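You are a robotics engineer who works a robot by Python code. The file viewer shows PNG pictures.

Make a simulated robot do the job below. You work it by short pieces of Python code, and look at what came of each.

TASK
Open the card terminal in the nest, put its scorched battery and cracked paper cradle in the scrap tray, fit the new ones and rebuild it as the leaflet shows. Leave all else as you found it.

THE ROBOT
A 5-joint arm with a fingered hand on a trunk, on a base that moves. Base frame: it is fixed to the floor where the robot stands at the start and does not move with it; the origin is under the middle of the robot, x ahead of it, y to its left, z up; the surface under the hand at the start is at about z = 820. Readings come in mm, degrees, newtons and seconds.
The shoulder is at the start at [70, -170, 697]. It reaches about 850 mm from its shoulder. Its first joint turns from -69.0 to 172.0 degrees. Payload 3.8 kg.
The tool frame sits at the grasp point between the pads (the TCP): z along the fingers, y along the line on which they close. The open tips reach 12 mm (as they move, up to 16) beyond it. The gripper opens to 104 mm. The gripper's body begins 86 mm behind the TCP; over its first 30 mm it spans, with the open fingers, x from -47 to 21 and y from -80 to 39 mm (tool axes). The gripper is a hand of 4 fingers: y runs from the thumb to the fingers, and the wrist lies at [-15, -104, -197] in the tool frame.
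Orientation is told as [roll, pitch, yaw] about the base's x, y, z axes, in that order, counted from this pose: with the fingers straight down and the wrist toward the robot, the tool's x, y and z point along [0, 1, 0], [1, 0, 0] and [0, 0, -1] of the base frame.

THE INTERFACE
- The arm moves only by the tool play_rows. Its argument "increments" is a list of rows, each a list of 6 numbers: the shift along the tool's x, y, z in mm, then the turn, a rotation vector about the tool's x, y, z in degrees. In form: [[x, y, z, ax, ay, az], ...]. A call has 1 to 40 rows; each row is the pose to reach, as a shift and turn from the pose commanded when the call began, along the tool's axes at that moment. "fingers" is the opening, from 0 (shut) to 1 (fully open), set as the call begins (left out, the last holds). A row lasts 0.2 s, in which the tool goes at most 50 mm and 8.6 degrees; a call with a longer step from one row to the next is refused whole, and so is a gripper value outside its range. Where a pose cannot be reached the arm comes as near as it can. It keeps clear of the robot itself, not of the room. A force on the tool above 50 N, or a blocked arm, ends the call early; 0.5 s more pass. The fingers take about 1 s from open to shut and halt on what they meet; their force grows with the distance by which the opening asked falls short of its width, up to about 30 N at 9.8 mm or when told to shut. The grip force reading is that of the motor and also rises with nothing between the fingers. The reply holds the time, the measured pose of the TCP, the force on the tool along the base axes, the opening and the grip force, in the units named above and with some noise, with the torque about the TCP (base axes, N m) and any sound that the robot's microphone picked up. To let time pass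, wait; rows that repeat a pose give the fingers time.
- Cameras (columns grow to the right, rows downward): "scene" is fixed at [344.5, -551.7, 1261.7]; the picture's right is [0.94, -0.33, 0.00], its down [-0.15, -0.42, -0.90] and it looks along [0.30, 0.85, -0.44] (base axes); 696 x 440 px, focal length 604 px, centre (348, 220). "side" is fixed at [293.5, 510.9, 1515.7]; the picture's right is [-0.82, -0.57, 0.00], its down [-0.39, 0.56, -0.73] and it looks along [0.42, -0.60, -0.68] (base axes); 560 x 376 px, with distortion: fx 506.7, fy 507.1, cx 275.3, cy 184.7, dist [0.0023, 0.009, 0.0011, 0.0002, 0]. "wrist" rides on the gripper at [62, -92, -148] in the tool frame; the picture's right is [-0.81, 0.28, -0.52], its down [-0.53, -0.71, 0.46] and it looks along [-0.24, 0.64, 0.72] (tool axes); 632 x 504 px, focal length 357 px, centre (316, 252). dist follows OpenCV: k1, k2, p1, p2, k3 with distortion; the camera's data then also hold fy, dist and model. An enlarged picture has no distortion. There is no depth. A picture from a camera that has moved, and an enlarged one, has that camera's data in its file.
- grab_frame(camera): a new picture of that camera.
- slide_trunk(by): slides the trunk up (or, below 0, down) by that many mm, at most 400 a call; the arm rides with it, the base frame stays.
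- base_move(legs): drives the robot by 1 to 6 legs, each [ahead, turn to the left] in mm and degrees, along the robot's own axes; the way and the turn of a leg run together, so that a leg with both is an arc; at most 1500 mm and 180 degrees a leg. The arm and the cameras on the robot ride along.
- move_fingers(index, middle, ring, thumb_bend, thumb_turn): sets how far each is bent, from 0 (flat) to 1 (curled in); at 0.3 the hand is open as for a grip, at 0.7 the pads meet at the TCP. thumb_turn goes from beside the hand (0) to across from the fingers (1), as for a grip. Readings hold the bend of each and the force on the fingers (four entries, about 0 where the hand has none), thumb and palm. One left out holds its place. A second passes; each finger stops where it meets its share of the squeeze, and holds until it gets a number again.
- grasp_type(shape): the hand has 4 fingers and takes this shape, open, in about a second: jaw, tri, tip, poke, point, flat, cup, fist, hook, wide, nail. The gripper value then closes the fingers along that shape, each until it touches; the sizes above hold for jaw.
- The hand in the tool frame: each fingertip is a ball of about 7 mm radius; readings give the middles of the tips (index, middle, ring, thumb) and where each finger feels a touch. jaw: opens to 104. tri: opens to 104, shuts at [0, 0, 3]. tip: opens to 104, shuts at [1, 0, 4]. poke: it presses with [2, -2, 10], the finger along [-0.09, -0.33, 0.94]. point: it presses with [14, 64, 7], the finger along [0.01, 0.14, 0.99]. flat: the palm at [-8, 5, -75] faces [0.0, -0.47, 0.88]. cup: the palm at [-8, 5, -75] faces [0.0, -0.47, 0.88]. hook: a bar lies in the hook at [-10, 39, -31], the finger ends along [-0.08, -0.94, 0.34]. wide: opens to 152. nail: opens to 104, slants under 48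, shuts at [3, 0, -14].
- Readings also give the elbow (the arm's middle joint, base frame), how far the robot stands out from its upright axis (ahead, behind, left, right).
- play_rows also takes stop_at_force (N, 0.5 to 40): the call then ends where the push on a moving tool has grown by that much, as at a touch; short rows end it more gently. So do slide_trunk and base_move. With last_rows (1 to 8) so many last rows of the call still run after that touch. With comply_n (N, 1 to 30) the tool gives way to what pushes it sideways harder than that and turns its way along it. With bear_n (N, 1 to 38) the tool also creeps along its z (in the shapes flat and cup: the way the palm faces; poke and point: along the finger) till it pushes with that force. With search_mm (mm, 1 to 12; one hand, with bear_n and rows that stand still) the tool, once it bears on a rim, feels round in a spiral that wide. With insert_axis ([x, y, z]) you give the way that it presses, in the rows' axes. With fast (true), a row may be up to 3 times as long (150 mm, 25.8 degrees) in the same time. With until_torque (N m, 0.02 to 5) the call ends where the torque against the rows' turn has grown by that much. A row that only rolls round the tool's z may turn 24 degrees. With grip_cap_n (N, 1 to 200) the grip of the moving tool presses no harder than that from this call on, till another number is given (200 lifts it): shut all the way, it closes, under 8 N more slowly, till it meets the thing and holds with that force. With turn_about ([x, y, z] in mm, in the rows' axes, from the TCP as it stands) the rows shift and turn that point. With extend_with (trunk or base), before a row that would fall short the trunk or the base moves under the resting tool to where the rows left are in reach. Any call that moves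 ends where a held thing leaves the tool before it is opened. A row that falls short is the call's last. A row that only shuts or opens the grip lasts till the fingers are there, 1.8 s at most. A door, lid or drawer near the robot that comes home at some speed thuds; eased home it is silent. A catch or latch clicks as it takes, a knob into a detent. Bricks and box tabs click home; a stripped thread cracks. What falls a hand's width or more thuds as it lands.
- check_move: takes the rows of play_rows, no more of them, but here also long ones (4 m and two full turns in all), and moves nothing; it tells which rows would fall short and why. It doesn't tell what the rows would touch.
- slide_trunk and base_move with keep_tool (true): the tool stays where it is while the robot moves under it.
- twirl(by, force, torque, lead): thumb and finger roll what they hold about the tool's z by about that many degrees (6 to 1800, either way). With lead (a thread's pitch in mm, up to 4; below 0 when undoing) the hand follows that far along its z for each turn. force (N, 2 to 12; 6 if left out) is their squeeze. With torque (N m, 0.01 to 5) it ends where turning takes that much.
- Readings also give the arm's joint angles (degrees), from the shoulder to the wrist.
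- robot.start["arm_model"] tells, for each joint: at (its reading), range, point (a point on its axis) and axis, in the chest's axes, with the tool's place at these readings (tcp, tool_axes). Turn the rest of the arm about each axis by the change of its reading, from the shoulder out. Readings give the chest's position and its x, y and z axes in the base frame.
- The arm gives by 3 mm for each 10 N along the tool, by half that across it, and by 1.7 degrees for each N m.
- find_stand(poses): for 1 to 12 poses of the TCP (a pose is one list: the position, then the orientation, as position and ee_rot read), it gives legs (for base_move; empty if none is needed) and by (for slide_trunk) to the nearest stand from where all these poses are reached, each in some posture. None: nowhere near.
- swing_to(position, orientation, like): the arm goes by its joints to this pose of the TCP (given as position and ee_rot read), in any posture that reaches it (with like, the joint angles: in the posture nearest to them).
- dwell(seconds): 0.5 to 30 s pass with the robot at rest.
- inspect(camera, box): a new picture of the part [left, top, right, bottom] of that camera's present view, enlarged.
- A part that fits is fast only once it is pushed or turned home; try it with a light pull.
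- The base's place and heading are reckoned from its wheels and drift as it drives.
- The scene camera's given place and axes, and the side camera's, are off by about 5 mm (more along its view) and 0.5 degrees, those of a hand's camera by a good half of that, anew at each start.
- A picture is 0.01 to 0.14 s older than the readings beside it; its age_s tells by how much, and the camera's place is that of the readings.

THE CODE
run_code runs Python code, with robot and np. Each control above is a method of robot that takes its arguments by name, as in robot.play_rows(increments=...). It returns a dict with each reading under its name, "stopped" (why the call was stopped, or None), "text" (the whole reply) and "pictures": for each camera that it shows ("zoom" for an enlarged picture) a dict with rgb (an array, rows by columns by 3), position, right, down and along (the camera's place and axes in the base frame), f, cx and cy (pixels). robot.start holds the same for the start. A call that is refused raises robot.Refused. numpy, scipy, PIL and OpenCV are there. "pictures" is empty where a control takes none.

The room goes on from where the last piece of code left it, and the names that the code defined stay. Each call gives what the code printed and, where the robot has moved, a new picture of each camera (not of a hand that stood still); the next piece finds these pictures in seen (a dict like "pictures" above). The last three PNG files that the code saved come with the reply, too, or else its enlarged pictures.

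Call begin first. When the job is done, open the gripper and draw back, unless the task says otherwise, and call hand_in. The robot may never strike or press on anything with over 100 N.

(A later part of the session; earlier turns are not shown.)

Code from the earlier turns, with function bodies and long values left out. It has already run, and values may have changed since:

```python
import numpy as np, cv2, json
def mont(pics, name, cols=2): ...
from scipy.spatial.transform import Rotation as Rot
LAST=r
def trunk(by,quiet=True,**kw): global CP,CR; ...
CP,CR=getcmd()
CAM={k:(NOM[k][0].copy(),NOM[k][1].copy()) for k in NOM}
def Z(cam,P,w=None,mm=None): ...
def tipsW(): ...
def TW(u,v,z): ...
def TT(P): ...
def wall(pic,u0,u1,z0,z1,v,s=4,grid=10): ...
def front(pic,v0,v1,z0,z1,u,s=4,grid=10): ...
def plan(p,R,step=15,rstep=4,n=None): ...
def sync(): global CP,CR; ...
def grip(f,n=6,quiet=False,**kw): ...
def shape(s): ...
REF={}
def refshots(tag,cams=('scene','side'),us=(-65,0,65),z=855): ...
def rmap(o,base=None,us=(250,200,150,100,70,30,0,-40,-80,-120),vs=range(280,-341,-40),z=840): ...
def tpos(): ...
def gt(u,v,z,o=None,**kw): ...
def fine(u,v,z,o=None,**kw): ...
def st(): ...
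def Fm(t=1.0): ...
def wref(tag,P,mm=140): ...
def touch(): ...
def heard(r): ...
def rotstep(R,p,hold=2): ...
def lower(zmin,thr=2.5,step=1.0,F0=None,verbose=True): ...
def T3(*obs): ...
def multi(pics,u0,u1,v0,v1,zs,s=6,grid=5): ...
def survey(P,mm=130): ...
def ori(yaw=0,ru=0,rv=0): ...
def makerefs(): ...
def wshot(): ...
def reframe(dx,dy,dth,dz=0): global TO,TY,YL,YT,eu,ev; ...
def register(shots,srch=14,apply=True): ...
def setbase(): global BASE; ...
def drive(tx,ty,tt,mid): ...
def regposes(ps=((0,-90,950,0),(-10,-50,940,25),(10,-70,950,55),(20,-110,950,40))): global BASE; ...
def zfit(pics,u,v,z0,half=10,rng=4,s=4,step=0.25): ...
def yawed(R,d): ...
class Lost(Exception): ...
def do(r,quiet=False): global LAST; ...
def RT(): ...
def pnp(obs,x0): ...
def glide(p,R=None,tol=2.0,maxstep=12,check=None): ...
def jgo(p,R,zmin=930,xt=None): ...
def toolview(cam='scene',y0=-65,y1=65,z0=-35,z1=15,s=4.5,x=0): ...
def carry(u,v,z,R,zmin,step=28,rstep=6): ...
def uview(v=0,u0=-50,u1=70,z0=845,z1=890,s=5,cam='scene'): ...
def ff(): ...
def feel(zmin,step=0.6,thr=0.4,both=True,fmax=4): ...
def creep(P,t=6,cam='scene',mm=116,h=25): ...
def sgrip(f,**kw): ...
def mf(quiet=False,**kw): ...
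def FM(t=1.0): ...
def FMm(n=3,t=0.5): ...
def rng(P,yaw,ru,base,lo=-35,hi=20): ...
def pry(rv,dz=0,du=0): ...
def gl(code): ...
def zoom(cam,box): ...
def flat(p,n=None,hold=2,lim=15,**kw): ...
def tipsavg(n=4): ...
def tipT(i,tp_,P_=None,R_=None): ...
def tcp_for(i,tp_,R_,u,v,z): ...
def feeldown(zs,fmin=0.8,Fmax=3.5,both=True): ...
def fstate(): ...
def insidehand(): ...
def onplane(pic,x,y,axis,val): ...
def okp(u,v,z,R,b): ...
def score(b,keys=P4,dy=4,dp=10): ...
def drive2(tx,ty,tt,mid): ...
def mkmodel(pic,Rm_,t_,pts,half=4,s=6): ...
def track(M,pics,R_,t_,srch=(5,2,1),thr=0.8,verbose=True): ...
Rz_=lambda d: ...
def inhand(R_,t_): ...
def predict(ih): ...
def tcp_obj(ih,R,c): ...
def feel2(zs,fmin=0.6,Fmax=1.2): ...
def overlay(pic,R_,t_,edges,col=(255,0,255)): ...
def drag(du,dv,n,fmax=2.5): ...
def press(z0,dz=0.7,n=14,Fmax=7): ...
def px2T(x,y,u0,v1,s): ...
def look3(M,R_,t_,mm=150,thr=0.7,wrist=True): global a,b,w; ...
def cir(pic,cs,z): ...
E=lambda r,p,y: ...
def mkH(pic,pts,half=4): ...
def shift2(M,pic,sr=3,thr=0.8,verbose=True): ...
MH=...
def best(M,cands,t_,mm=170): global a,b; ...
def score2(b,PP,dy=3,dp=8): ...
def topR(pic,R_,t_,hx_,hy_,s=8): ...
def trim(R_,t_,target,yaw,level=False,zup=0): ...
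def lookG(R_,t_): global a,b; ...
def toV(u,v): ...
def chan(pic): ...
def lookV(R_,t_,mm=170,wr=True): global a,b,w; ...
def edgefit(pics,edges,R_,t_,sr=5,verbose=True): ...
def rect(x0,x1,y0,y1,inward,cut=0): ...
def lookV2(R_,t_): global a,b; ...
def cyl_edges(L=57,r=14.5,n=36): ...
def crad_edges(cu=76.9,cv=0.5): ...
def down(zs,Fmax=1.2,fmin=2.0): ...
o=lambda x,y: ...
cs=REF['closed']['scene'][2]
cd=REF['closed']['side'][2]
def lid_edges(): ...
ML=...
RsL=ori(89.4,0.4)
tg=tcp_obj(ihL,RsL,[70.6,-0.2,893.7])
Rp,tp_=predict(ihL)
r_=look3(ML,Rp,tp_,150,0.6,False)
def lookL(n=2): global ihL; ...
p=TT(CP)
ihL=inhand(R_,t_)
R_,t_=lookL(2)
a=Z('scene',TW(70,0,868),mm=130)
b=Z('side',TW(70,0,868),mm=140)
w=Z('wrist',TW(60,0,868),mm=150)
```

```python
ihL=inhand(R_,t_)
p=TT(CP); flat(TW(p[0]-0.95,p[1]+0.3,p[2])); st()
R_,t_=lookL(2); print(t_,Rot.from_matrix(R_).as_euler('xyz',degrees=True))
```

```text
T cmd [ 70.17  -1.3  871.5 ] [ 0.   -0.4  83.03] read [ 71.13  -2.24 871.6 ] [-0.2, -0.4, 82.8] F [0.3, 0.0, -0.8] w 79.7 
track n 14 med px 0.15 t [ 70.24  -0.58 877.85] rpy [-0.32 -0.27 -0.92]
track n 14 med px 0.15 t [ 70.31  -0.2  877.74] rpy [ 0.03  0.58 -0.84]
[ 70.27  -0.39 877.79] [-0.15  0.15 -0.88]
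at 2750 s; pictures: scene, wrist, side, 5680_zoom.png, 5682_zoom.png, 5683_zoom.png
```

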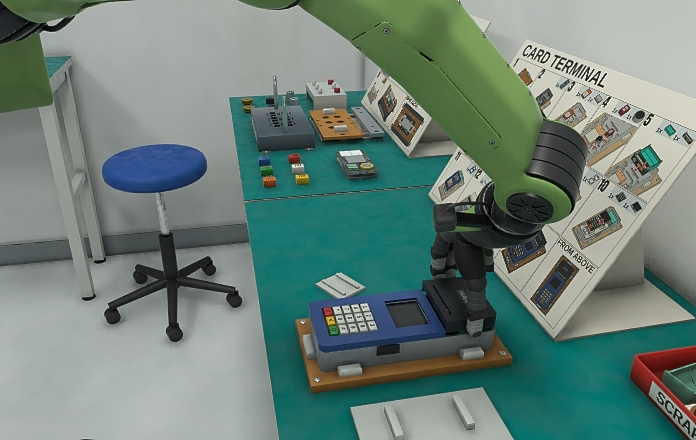

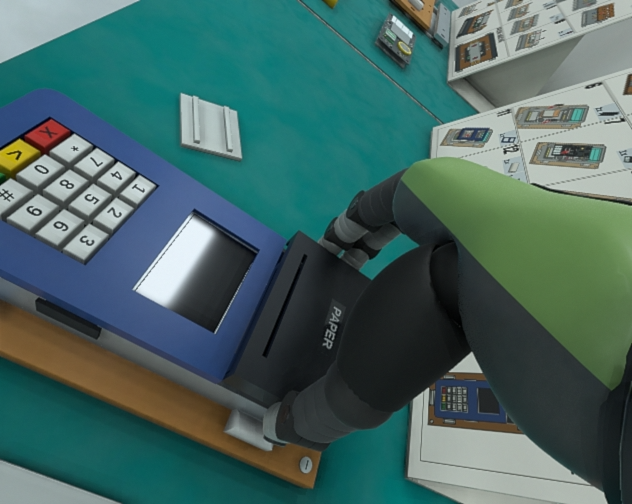

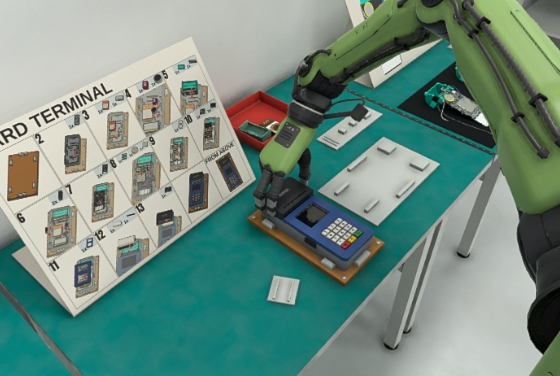

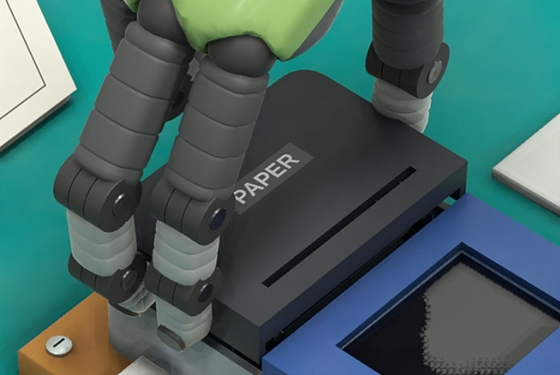

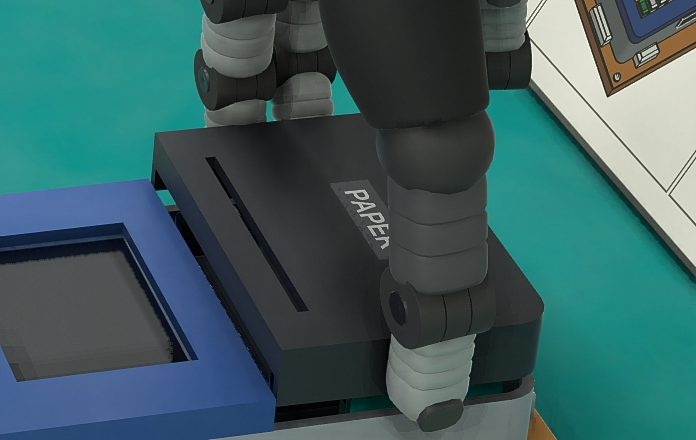

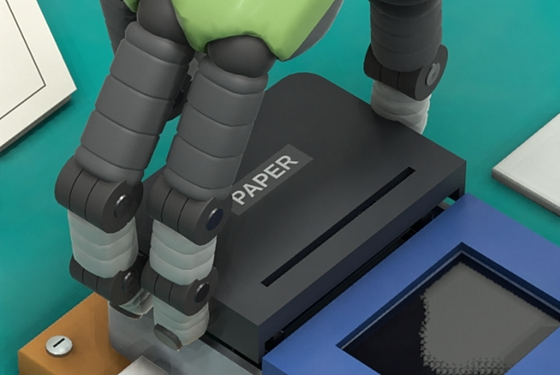

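```python
ihL=inhand(R_,t_)
down([870,869,868,867.2,866.5,865.8,865.2],Fmax=1.5,fmin=0.8)
R_,t_=lookL(1); print(t_,Rot.from_matrix(R_).as_euler('xyz',degrees=True))
a=Z('scene',TW(70,0,865),mm=130); b=Z('side',TW(70,0,865),mm=140); w=Z('wrist',TW(60,0,868),mm=150)
mont([a,b,w],'z1.png',2)
```

```text
870.0 [ 0.19  0.09 -0.06] [1.6 2.2 0.1 4. ]  [[8.3, 41.2, 2.9], [-7.9, 42.9, 3.8], -, [0.4, -41.1, 2.0]] []
869.0 [-0.13  0.29 -0.21] [1.6 2.3 0.  3.9]  [[8.3, 43.7, 2.8], [-8.0, 43.1, 4.5], -, [-0.4, -41.0, 0.8]] []
868.0 [ 0.13 -0.05 -0.12] [1.8 2.3 0.1 4. ]  [[8.7, 41.5, 1.5], [-9.9, 42.8, 4.2], -, [0.4, -41.1, 2.3]] []
867.2 [-0.32 -0.23 -0.02] [1.9 2.3 0.  4. ]  [[9.9, 41.7, 2.4], [-9.2, 42.7, 4.4], -, [0.2, -41.3, 1.9]] []
866.5 [-0.28 -0.03 -0.25] [1.9 2.4 0.1 4.1]  [[9.3, 41.8, 2.3], [-9.1, 43.0, 4.4], -, [-0.3, -40.7, 1.6]] []
865.8 [-0.03  0.17  0.39] [1.9 2.5 0.  4.1]  [[8.6, 41.8, 3.1], [-8.7, 42.3, 3.7], -, [-0.3, -41.2, 2.2]] []
865.2 [-0.01  0.49 -0.31] [1.8 2.5 0.  4.1]  [[8.0, 41.7, 3.2], [-9.3, 42.2, 4.0], -, [0.4, -41.9, 1.9]] []
track n 14 med px 0.17 t [ 70.26  -0.43 872.29] rpy [ 0.17 -0.22 -1.1 ]
[ 70.26  -0.43 872.29] [ 0.17 -0.22 -1.1 ]
at 2757 s; pictures: scene, wrist, side, z1.png
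```

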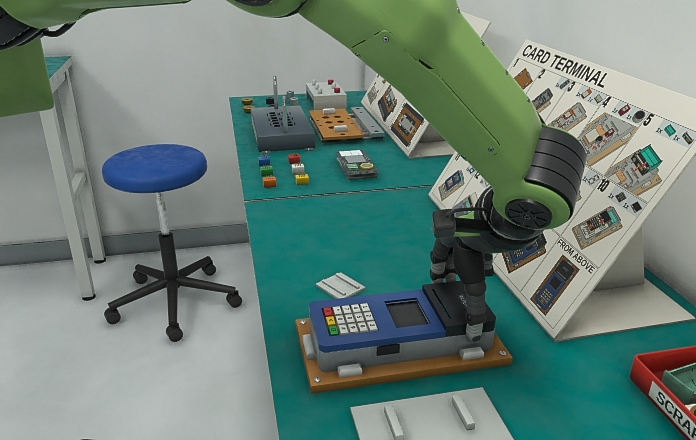

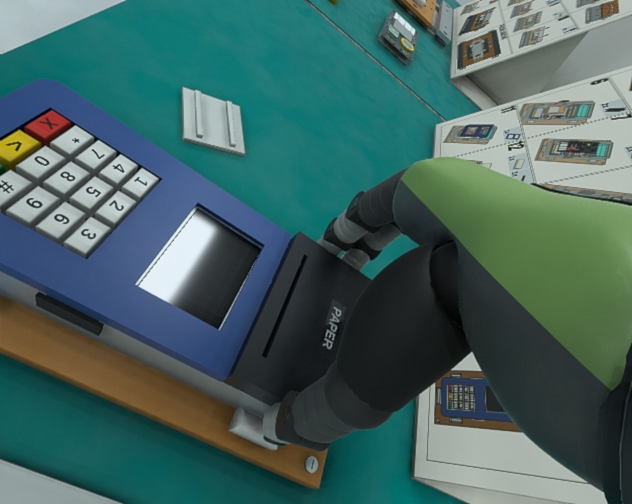

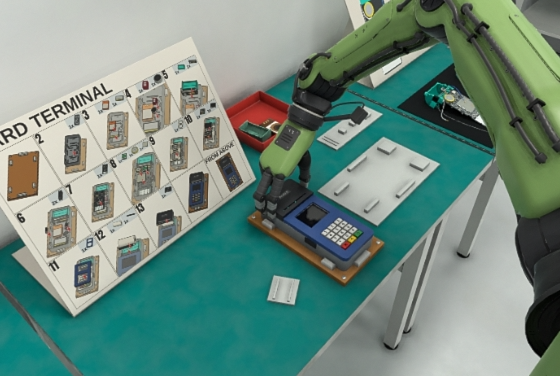

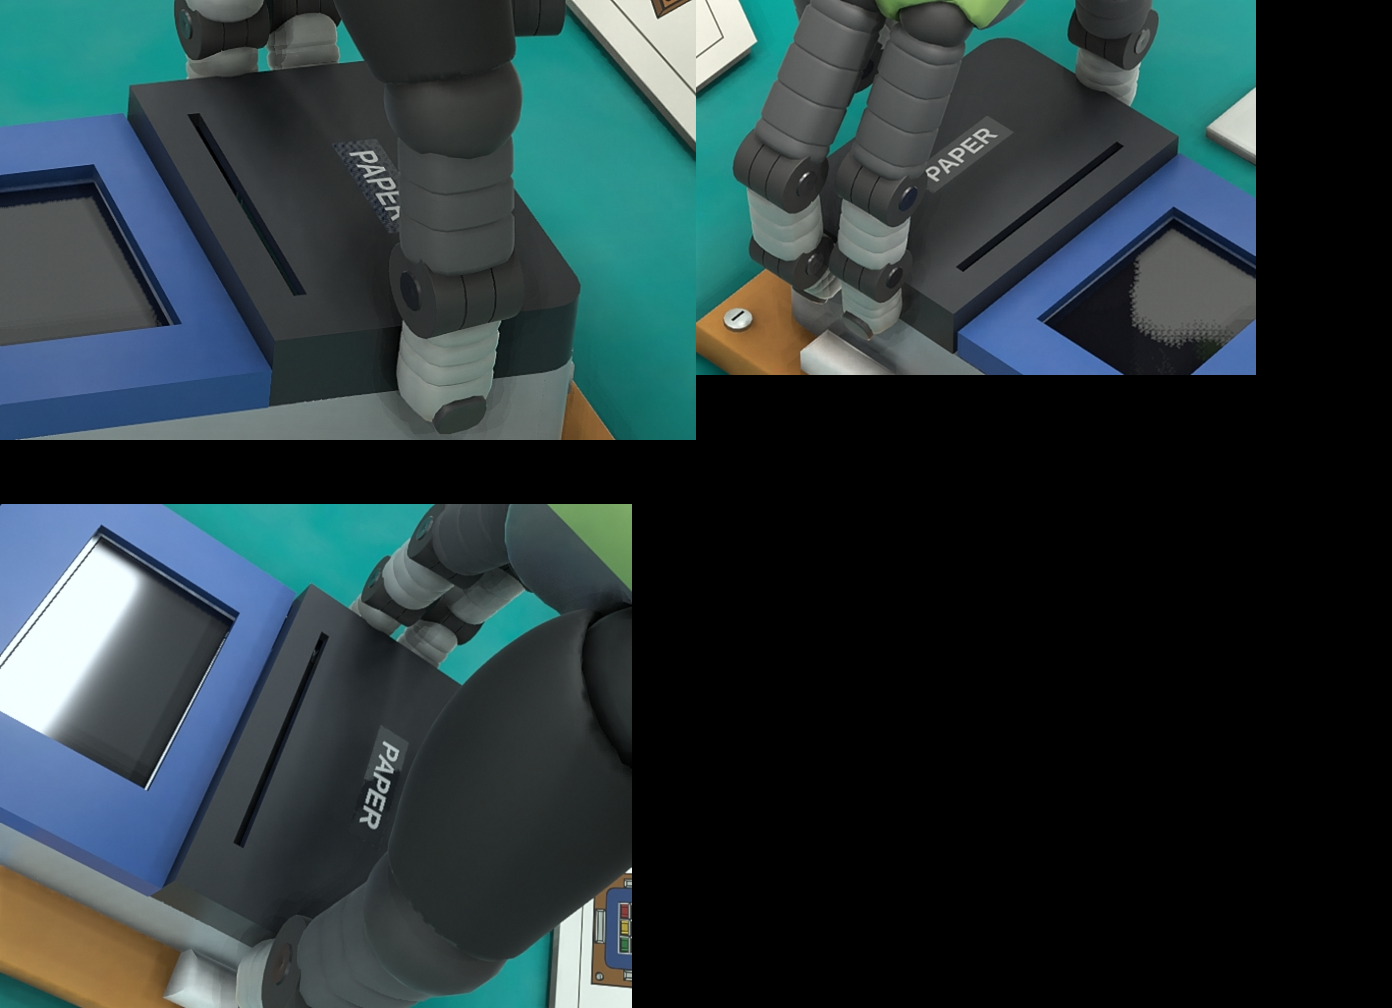

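```python
down([864.5,863.8,863.1],Fmax=2.0,fmin=0.8)
sgrip(0.93); print(heard(LAST))
trunk(45); print(heard(LAST),ff())
do(robot.play_rows(increments=[[0]*6],grip_cap_n=200),True)
r_=look3(ML,R_,t_,150,0.6,False)
a=Z('scene',TW(70,0,865),mm=130); b=Z('side',TW(70,0,865),mm=140); w=Z('wrist',TW(60,0,868),mm=150)
mont([a,b,w],'z1.png',2)
```

```text
864.5 [ 0.03 -0.11  2.16] [1.8 2.4 0.1 4.3]  [[8.2, 42.3, 3.4], [-8.5, 42.1, 3.7], -, [-0.3, -41.5, 2.2]] []
w 95.2 f 0.1 [0.0, 0.0, 0.1, 0.1, 0.0, 0.1] tips [[8.5, 55.2, 4.1], [-9.7, 54.8, 3.3], [-25.0, -7.2, -54.8], [-0.3, -55.5, 2.8]] F [0.1, 0.5, 0.2]
[]
[] [0. 0. 0. 0.]
track n 14 med px 0.12 t [ 70.34  -0.14 872.33] rpy [ 0.06 -0.28 -1.11]
at 2762 s; pictures: scene, wrist, side, z1.png
```

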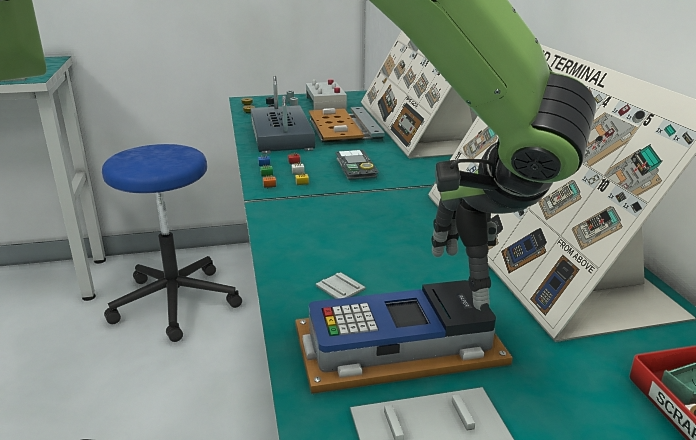

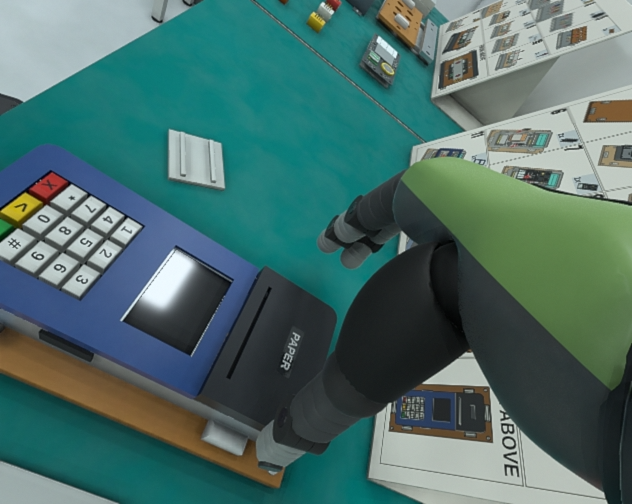

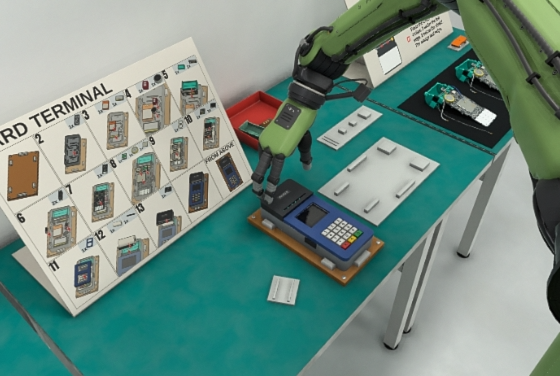

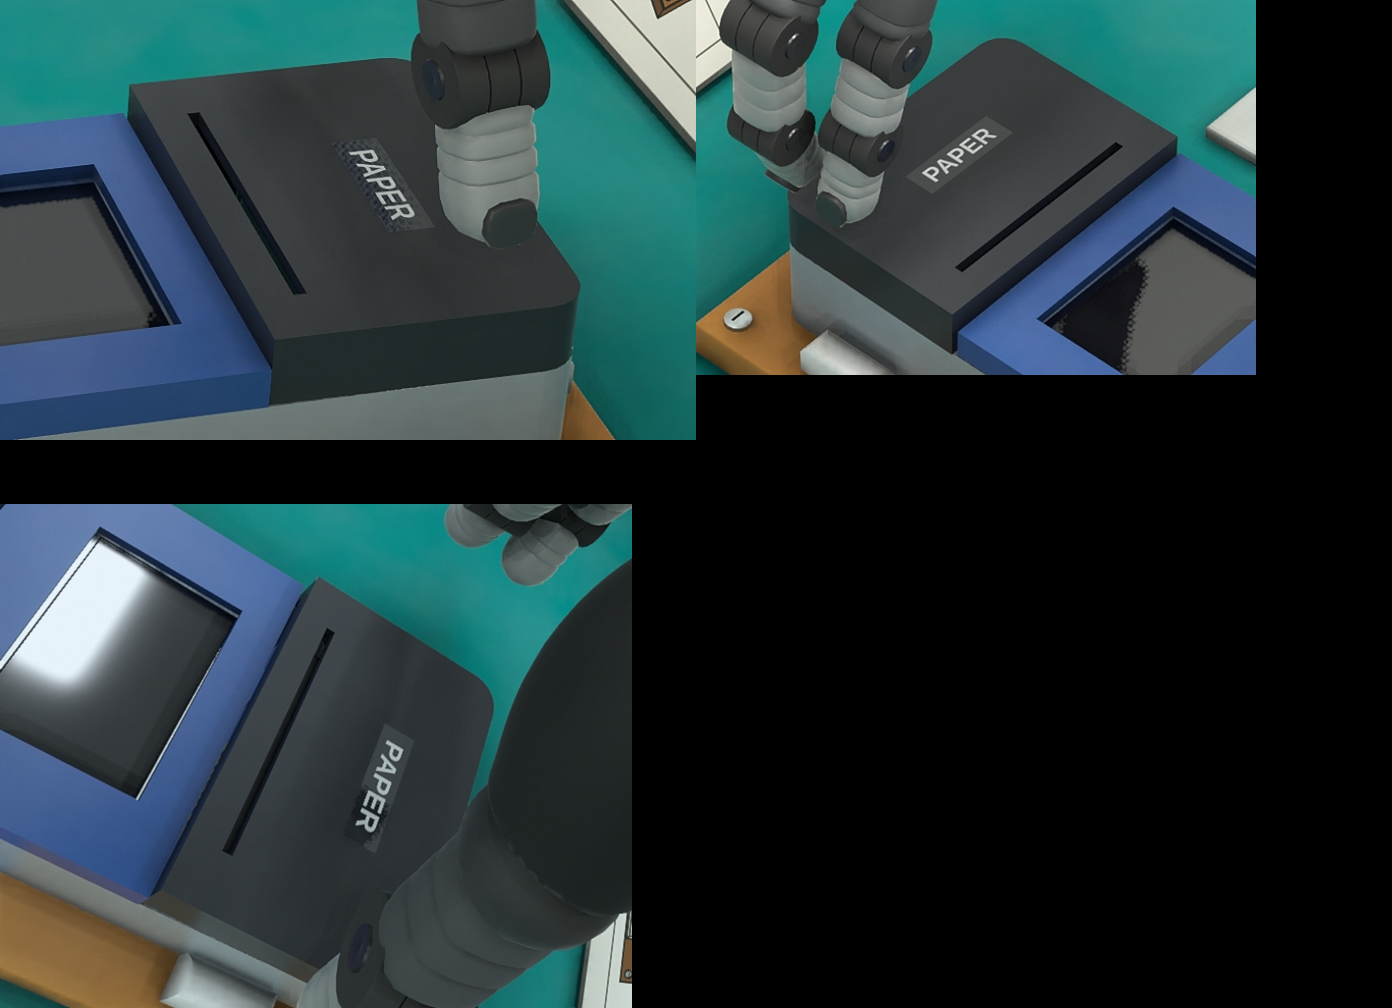

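```python
trunk(20)
shape('poke')
fine(73,2,895,ori(90),zmin=892)
trunk(883-CP[2]); print(ff())
press(883,dz=0.7,n=14,Fmax=8)
```

```text
T cmd [ 72.96   1.89 895.23] [ 0.01  0.03 83.84] read [ 72.88   2.07 894.3 ] [-0.2, -0.1, 83.7] F [1.3, 0.0, 0.4] w 0.0 
[0.  0.  0.  0.1]
883.0 [0. 0. 0. 0.] - [-0.25  0.19  0.16] []
882.3 [0.1 0.  0.1 0. ] - [-0.23  0.03  0.  ] []
881.6 [0. 0. 0. 0.] - [ 0.02 -0.05 -0.3 ] []
880.9 [1.1 0.1 0.  0.1]  [[4.1, 3.9, 11.4], -, -, -] [0.02 0.25 0.95] []
880.2 [1.9 0.  0.1 0. ]  [[5.1, 2.9, 11.5], -, -, -] [0.52 0.01 2.13] []
879.5 [3.1 0.  0.  0.1]  [[5.1, 3.6, 11.1], -, -, -] [-0.24 -0.76  3.09] []
878.8 [5.4 0.  0.  0. ]  [[5.4, 3.1, 11.2], -, -, -] [-0.82 -0.57  6.17] []
878.1 [7.4 0.1 0.1 0. ]  [[5.5, 4.1, 10.2], -, -, -] [-1.16 -0.84  7.38] []
877.4 [9.5 0.  0.  0. ]  [[5.8, 2.7, 10.7], -, -, -] [-1.73 -0.86  8.3 ] []
at 2778 s; pictures: scene, wrist, side
```

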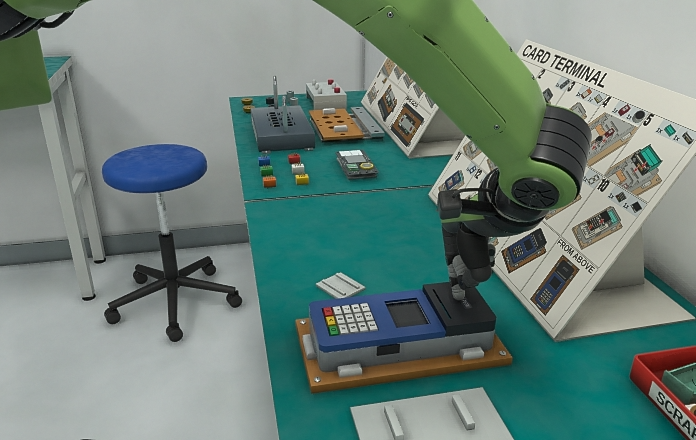

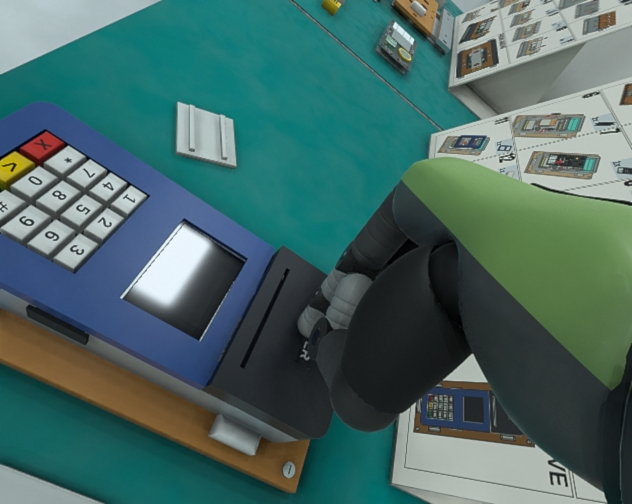

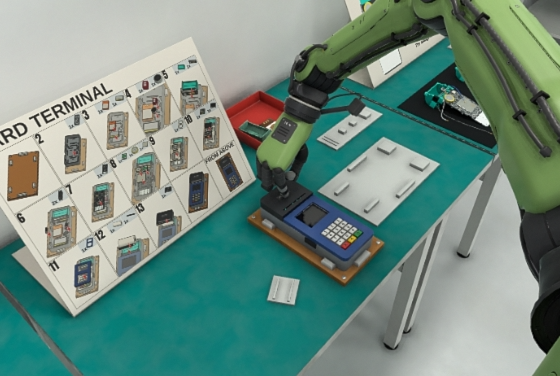

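```python
trunk(30); print(heard(LAST))
r_=look3(ML,R_,t_,150,0.6,False)
fine(20,-20,960,ori(90),zmin=905)
z1=robot.inspect(camera='side',box=[60,195,200,305])['pictures']['zoom']
z2=robot.inspect(camera='side',box=[140,190,200,245])['pictures']['zoom']
z3=robot.inspect(camera='scene',box=[460,195,600,325])['pictures']['zoom']
z4=robot.inspect(camera='side',box=[0,30,250,320])['pictures']['zoom']
mont([z1,z2,z3,z4],'z1.png',2)
```

```text
>> heard: snap
['heard: snap']
track n 13 med px 0.16 t [ 70.92   0.54 872.43] rpy [ 0.06 -0.32 -0.84]
T cmd [ 19.78 -19.89 960.33] [ 0.01  0.03 83.84] read [ 19.08 -19.43 958.8 ] [-0.1, -0.1, 83.7] F [-1.3, 0.1, 0.3] w 0.0
at 2785 s; pictures: scene, wrist, side, z1.png
```

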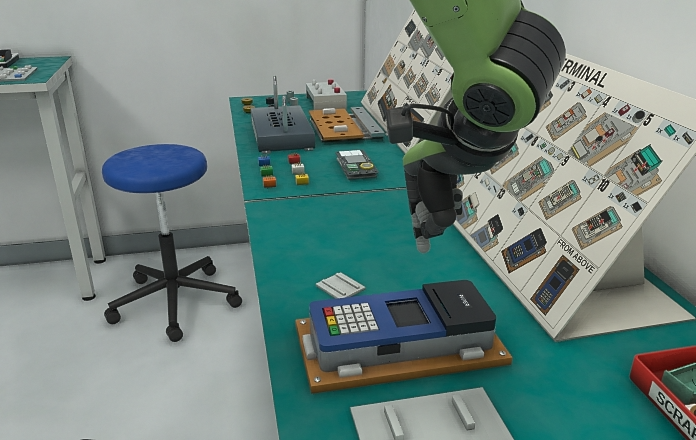

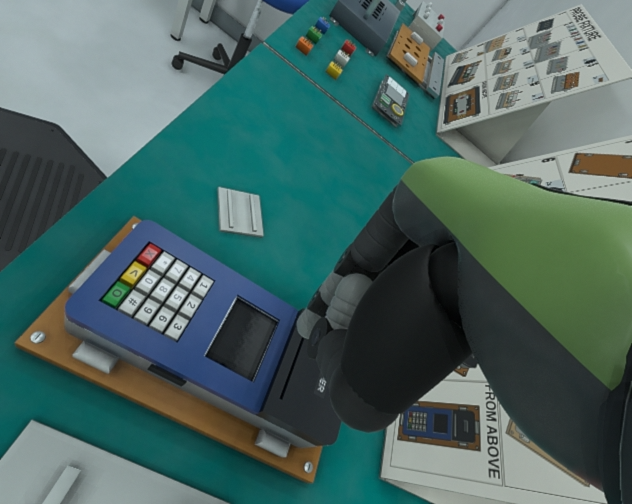

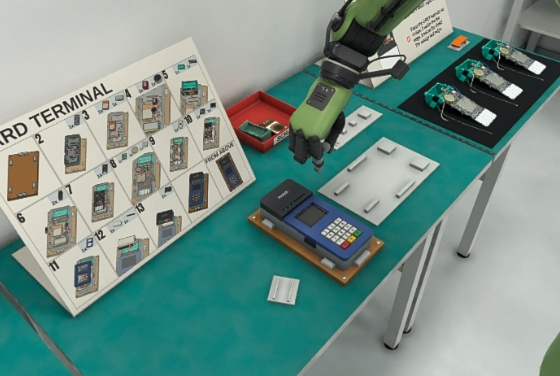

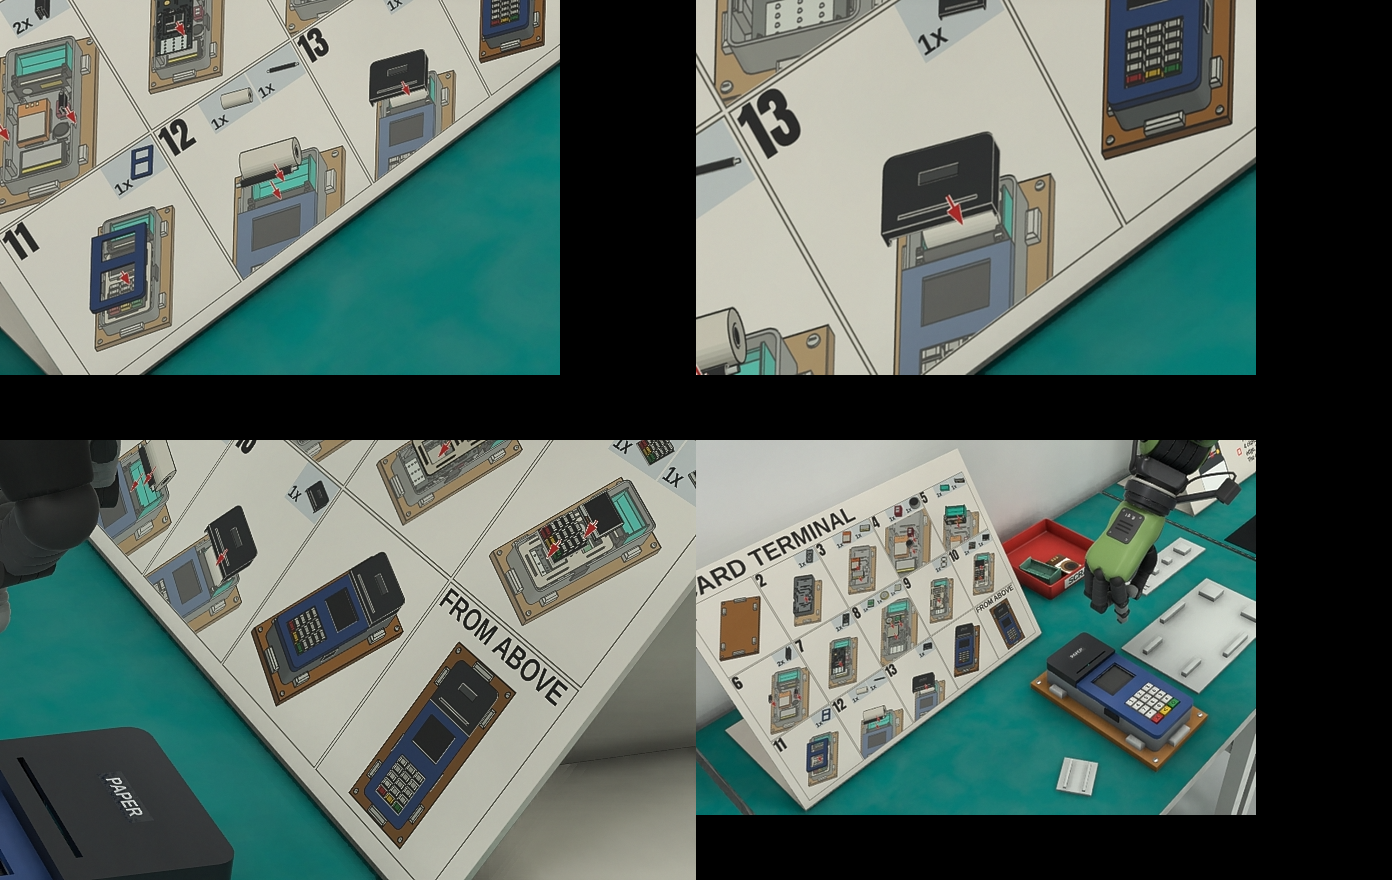

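```python
def same(cam,ref):
    # zoom with the same optical direction as a stored picture
    c=CAM[cam] if isinstance(CAM,dict) and cam in CAM else None
    return None
na=Z('scene',TW(70,0,860),mm=130); nb=Z('side',TW(70,0,860),mm=150)
nc=Z('scene',TW(40,-42,862),mm=50); nd=Z('side',TW(40,42,862),mm=60)
ne=Z('scene',TW(95,-40,860),mm=50); nf=Z('side',TW(95,40,860),mm=60)
mont([na,nb,cs,cd],'z1.png',2); mont([nc,nd,ne,nf],'z2.png',2)
try: print(shift2(MH,Z('side',TW(-28,0,850),mm=170)))
except Exception as e: print('err',e)
```

```text
[[-33.    45.     0.05  -0.18   0.99]
 [ -8.    45.     0.01  -0.16   1.  ]]
[[-33.    45.     0.05  -0.18   0.99]
 [ -8.    45.     0.01  -0.16   1.  ]]
at 2785 s; pictures: z1.png, z2.png
```

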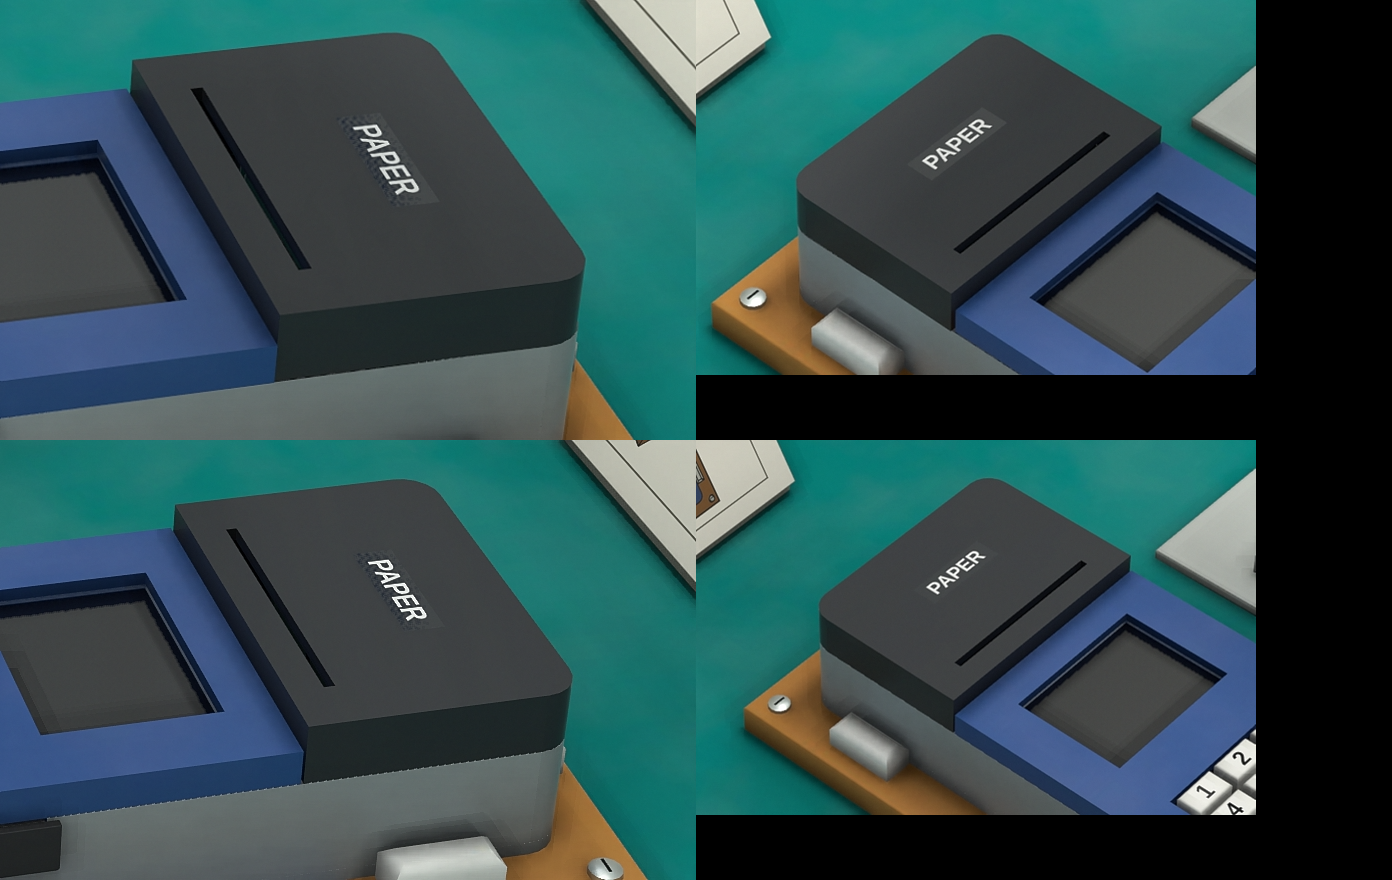

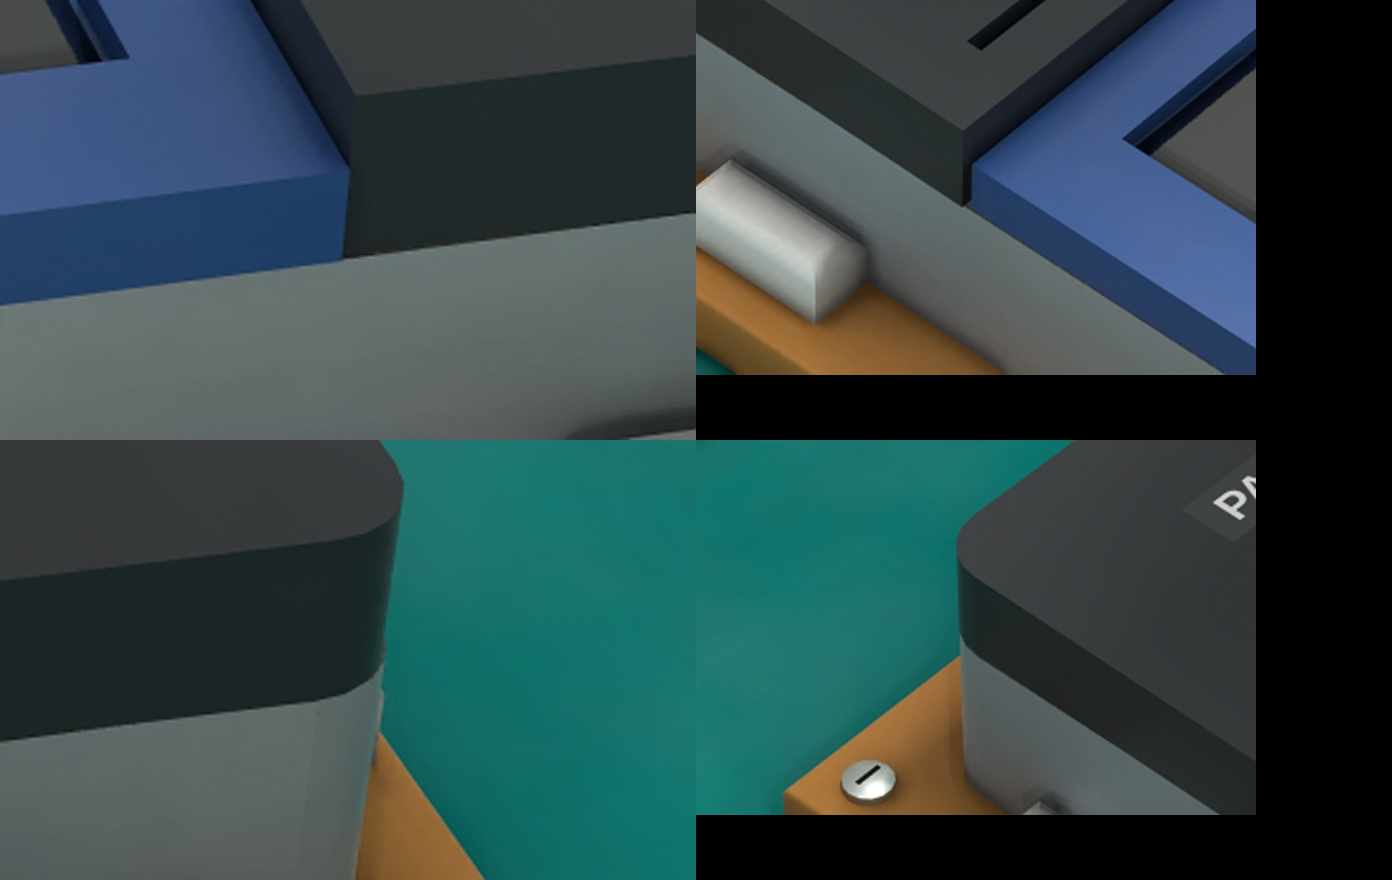

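```python
shape('tri'); grip(0.93,n=4)
RsL=ori(89.3,0.4)
fine(70.8,-0.8,895,RsL,zmin=892)
trunk(866-CP[2]); print(ff(),heard(LAST))
grip(0.86,n=3)
grip(0,n=10,grip_cap_n=4); print(ff(),touch(),heard(LAST))
F0,_=FM(1.0); print(F0)
p0=Z('scene',TW(70,-42,860),mm=90)
r0=look3(ML,r_[0],r_[1],150,0.6,False)
for i in range(4):
    trunk(0.6); h=heard(LAST); F,_=FM(1.0); print(round(CP[2],1),np.round(np.array(F)-F0,2),ff(),h)
    r1_=look3(ML,r0[0],r0[1],150,0.6,False)
    if h or (F[2]-F0[2])<-1.6 or r1_[1][2]-r0[1][2]>1.0: break
p1=Z('scene',TW(70,-42,860),mm=90)
mont([p0,p1],'z1.png',2)
```

```text
w 97.0 f 0.0 [0.0, 0.0, 0.0, 0.0, 0.0, 0.1] tips [[9.2, 54.5, 4.3], [-8.3, 54.1, 3.6], [-25.1, -7.2, -54.8], [-0.7, -55.9, 3.7]] F [1.1, -1.1, -0.6]
T cmd [ 70.52  -0.57 895.11] [ 0.01 -0.38 83.12] read [ 69.63  -1.4  895.4 ] [-0.3, -0.4, 83.2] F [0.6, -0.5, 0.1] w 97.0 
[0.1 0.  0.1 0. ] []
w 93.0 f 10.7 [8.2, 1.3, 0.0, 0.1, 8.1, 0.0] tips [[9.5, 49.6, 5.7], [-9.5, 46.6, 5.6], [-25.4, -5.8, -64.0], [-0.1, -49.7, 5.6]] F [1.0, -0.6, 2.9]
w 93.5 f 4.0 [3.5, 0.0, 0.1, 0.0, 1.0, 0.0] tips [[8.2, 49.6, 4.8], [-9.3, 51.2, 5.2], [-24.7, -4.7, -62.2], [0.0, -49.8, 3.9]] F [1.0, 2.6, 0.8]
[3.5 0.  0.1 1. ]  [[9.0, 41.2, -3.6], -, -, [0.0, -42.9, -2.5]] []
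[0.06 2.08 0.72]
track n 12 med px 0.25 t [ 70.53  -0.4  872.38] rpy [ 0.15 -0.2  -0.84]
866.6 [0.06 0.15 0.08] [3.3 0.  0.  0.9] []
track n 12 med px 0.24 t [ 70.54  -0.34 872.34] rpy [ 0.12 -0.25 -0.82]
867.2 [-0.09 -0.19 -0.4 ] [3.2 0.  0.  1.2] []
track n 12 med px 0.23 t [ 70.54  -0.36 872.35] rpy [ 0.15 -0.25 -0.82]
867.8 [-0.04 -0.06 -0.33] [3.1 0.  0.  1.2] []
track n 12 med px 0.2 t [ 70.54  -0.36 872.36] rpy [ 0.12 -0.27 -0.85]
868.4 [ 0.08  0.58 -1.23] [3.3 0.  0.  0.6] []
track n 13 med px 0.18 t [ 70.55  -0.36 872.38] rpy [ 0.17 -0.26 -0.82]
at 2803 s; pictures: scene, wrist, side, z1.png
```

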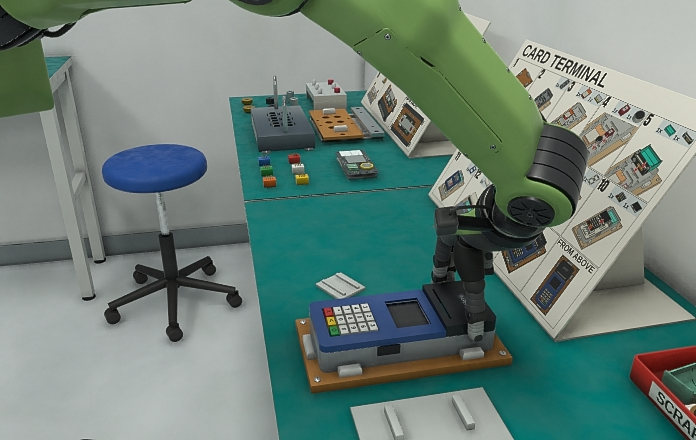

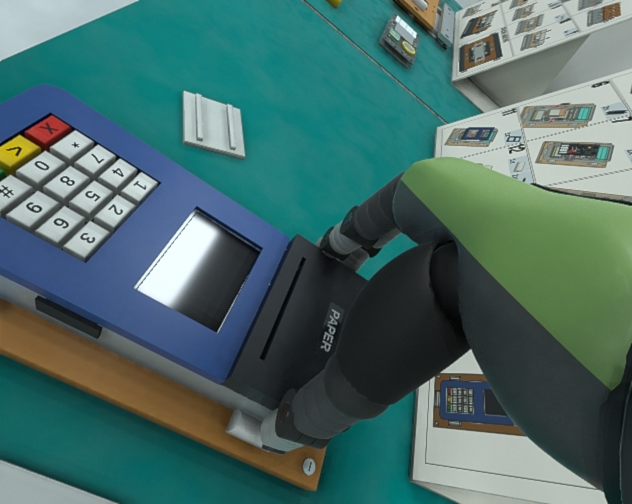

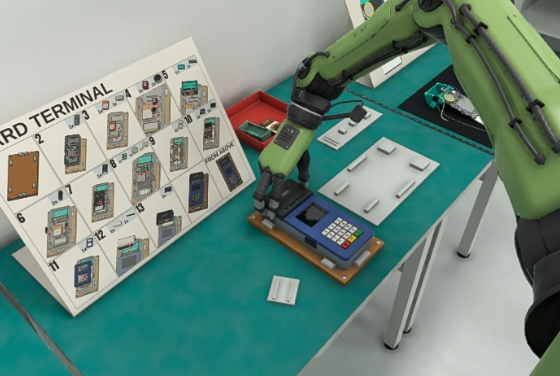

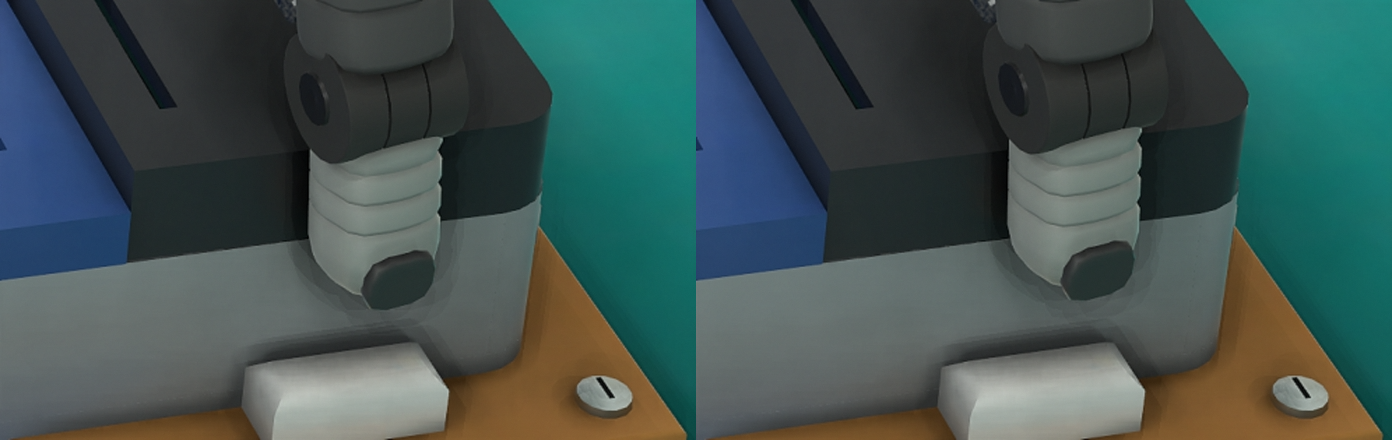

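```python
sgrip(0.95); print(heard(LAST))
trunk(866.5-CP[2])
grip(0,n=12,grip_cap_n=5); print(ff(),touch(),heard(LAST))
F0,_=FM(1.0); print(F0)
p0=Z('scene',TW(70,-42,860),mm=90)
r0=look3(ML,r_[0],r_[1],150,0.6,False)
for i in range(6):
    trunk(0.6); h=heard(LAST); F,_=FM(1.0); print(round(CP[2],1),np.round(np.array(F),2),ff(),h)
    r1_=look3(ML,r0[0],r0[1],150,0.6,False)
    if h or F[2]<-1.5 or r1_[1][2]-r0[1][2]>0.8: break
p1=Z('scene',TW(70,-42,860),mm=90)
mont([p0,p1],'z1.png',2)
```

```text
w 94.1 f 0.0 [0.0, 0.0, 0.1, 0.0, 0.0, 0.0] tips [[7.5, 56.3, 2.9], [-9.1, 55.2, 4.5], [-24.9, -7.1, -55.7], [0.6, -57.3, 2.5]] F [0.1, -0.5, 0.2]
[]
w 81.6 f 5.0 [1.8, 2.5, 0.0, 0.0, 4.8, 0.0] tips [[8.3, 48.5, 3.4], [-9.1, 47.7, 4.4], [-24.5, -5.1, -64.0], [-0.4, -46.8, 2.6]] F [-0.3, -0.6, -0.5]
[1.8 2.5 0.  4.8]  [[9.1, 41.8, 2.0], [-8.4, 41.2, 4.9], -, [0.7, -42.3, 1.9]] []
[-0.15 -0.32 -0.08]
track n 14 med px 0.18 t [ 70.57   0.02 872.42] rpy [ 0.16 -0.22 -0.72]
867.1 [0.22 0.28 0.15] [1.8 2.8 0.  4.7] []
track n 14 med px 0.21 t [ 70.55  -0.16 872.42] rpy [ 0.17 -0.23 -0.77]
867.7 [ 0.21 -0.46 -0.26] [1.9 2.8 0.1 5. ] []
track n 14 med px 0.22 t [ 70.31  -0.19 872.71] rpy [ 0.13 -0.33 -0.82]
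868.3 [-0.1  -0.45 -0.08] [1.9 2.9 0.1 5.1] []
track n 14 med px 0.21 t [ 70.11  -0.02 873.48] rpy [ 0.14 -0.61 -0.82]
at 2814 s; pictures: scene, wrist, side, z1.png
```

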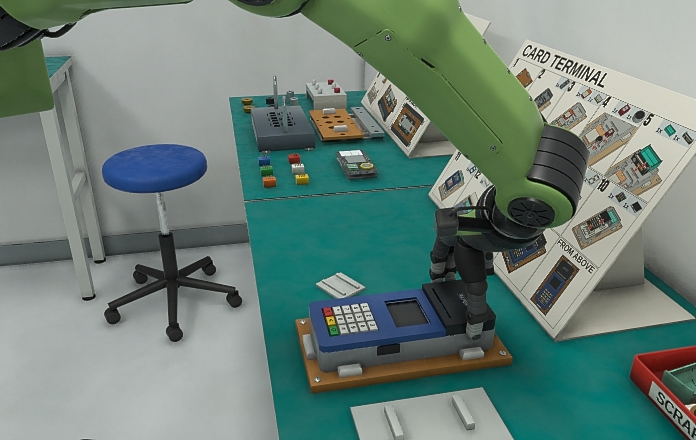

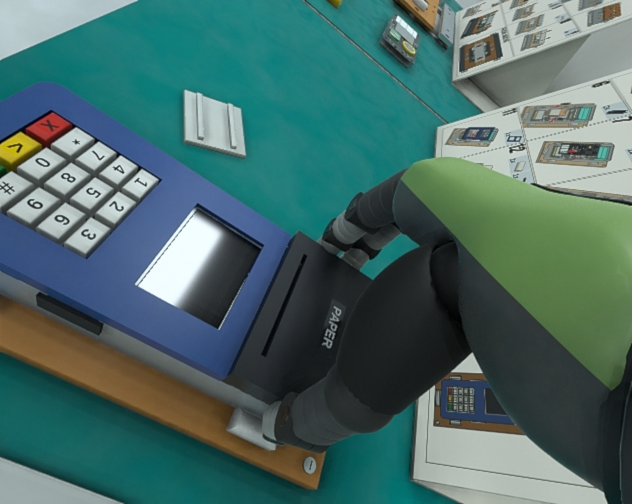

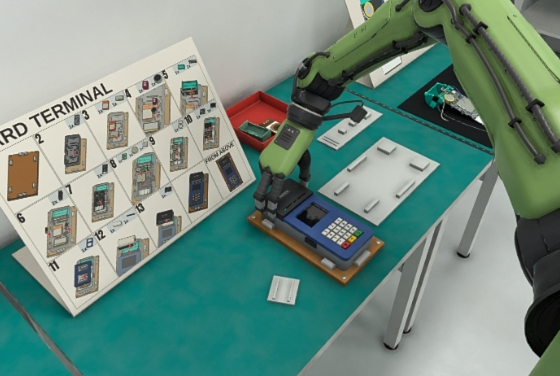

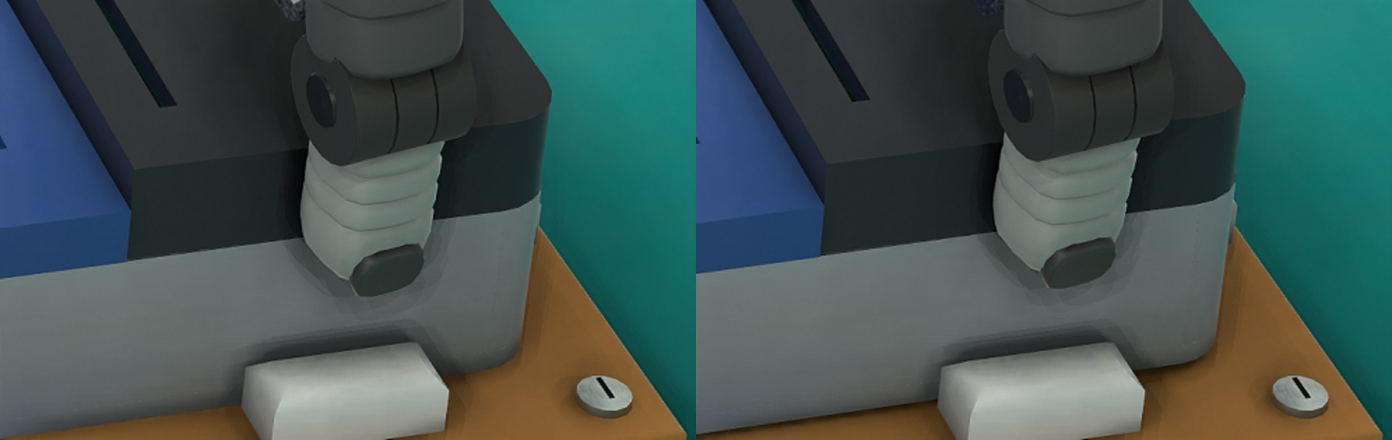

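```python
trunk(866.3-CP[2]); print(heard(LAST),FM(0.5)[0])
sgrip(0.97); print(heard(LAST))
trunk(70); print(heard(LAST),ff())
do(robot.play_rows(increments=[[0]*6],grip_cap_n=200),True)
r_=look3(ML,r0[0],r0[1],150,0.6,False)
fine(-40,110,1000,ori(90),zmin=930)
na=Z('scene',TW(0,0,850),mm=280); nb=Z('side',TW(0,0,850),mm=290)
mont([na,nb,REF['closed']['scene'][3],REF['closed']['side'][3]],'z1.png',2)
print(shift2(MH,Z('side',TW(-28,0,850),mm=170)))
```

```text
[] [ 0.23  0.13 -0.41]
w 95.5 f 0.0 [0.0, 0.1, 0.1, 0.0, 0.0, 0.0] tips [[8.8, 56.7, 2.7], [-8.0, 56.5, 3.7], [-24.3, -6.9, -54.2], [0.0, -59.2, 1.5]] F [-0.3, -0.2, 0.0]
[]
[] [0.1 0.  0.  0. ]
track n 14 med px 0.15 t [ 69.91   0.43 872.42] rpy [-0.13 -0.07 -0.7 ]
T cmd [ -39.98  110.06 1000.15] [-0.02 -0.01 83.83] read [-40.92 110.48 998.7 ] [-0.1, -0.2, 83.7] F [-0.4, -0.5, -0.1] w 95.5 
[[-33.    45.    -0.97  -0.36   0.99]
 [ -8.    45.    -0.83  -0.49   1.  ]]
[[-33.    45.    -0.97  -0.36   0.99]
 [ -8.    45.    -0.83  -0.49   1.  ]]
at 2831 s; pictures: scene, wrist, side, z1.png
```

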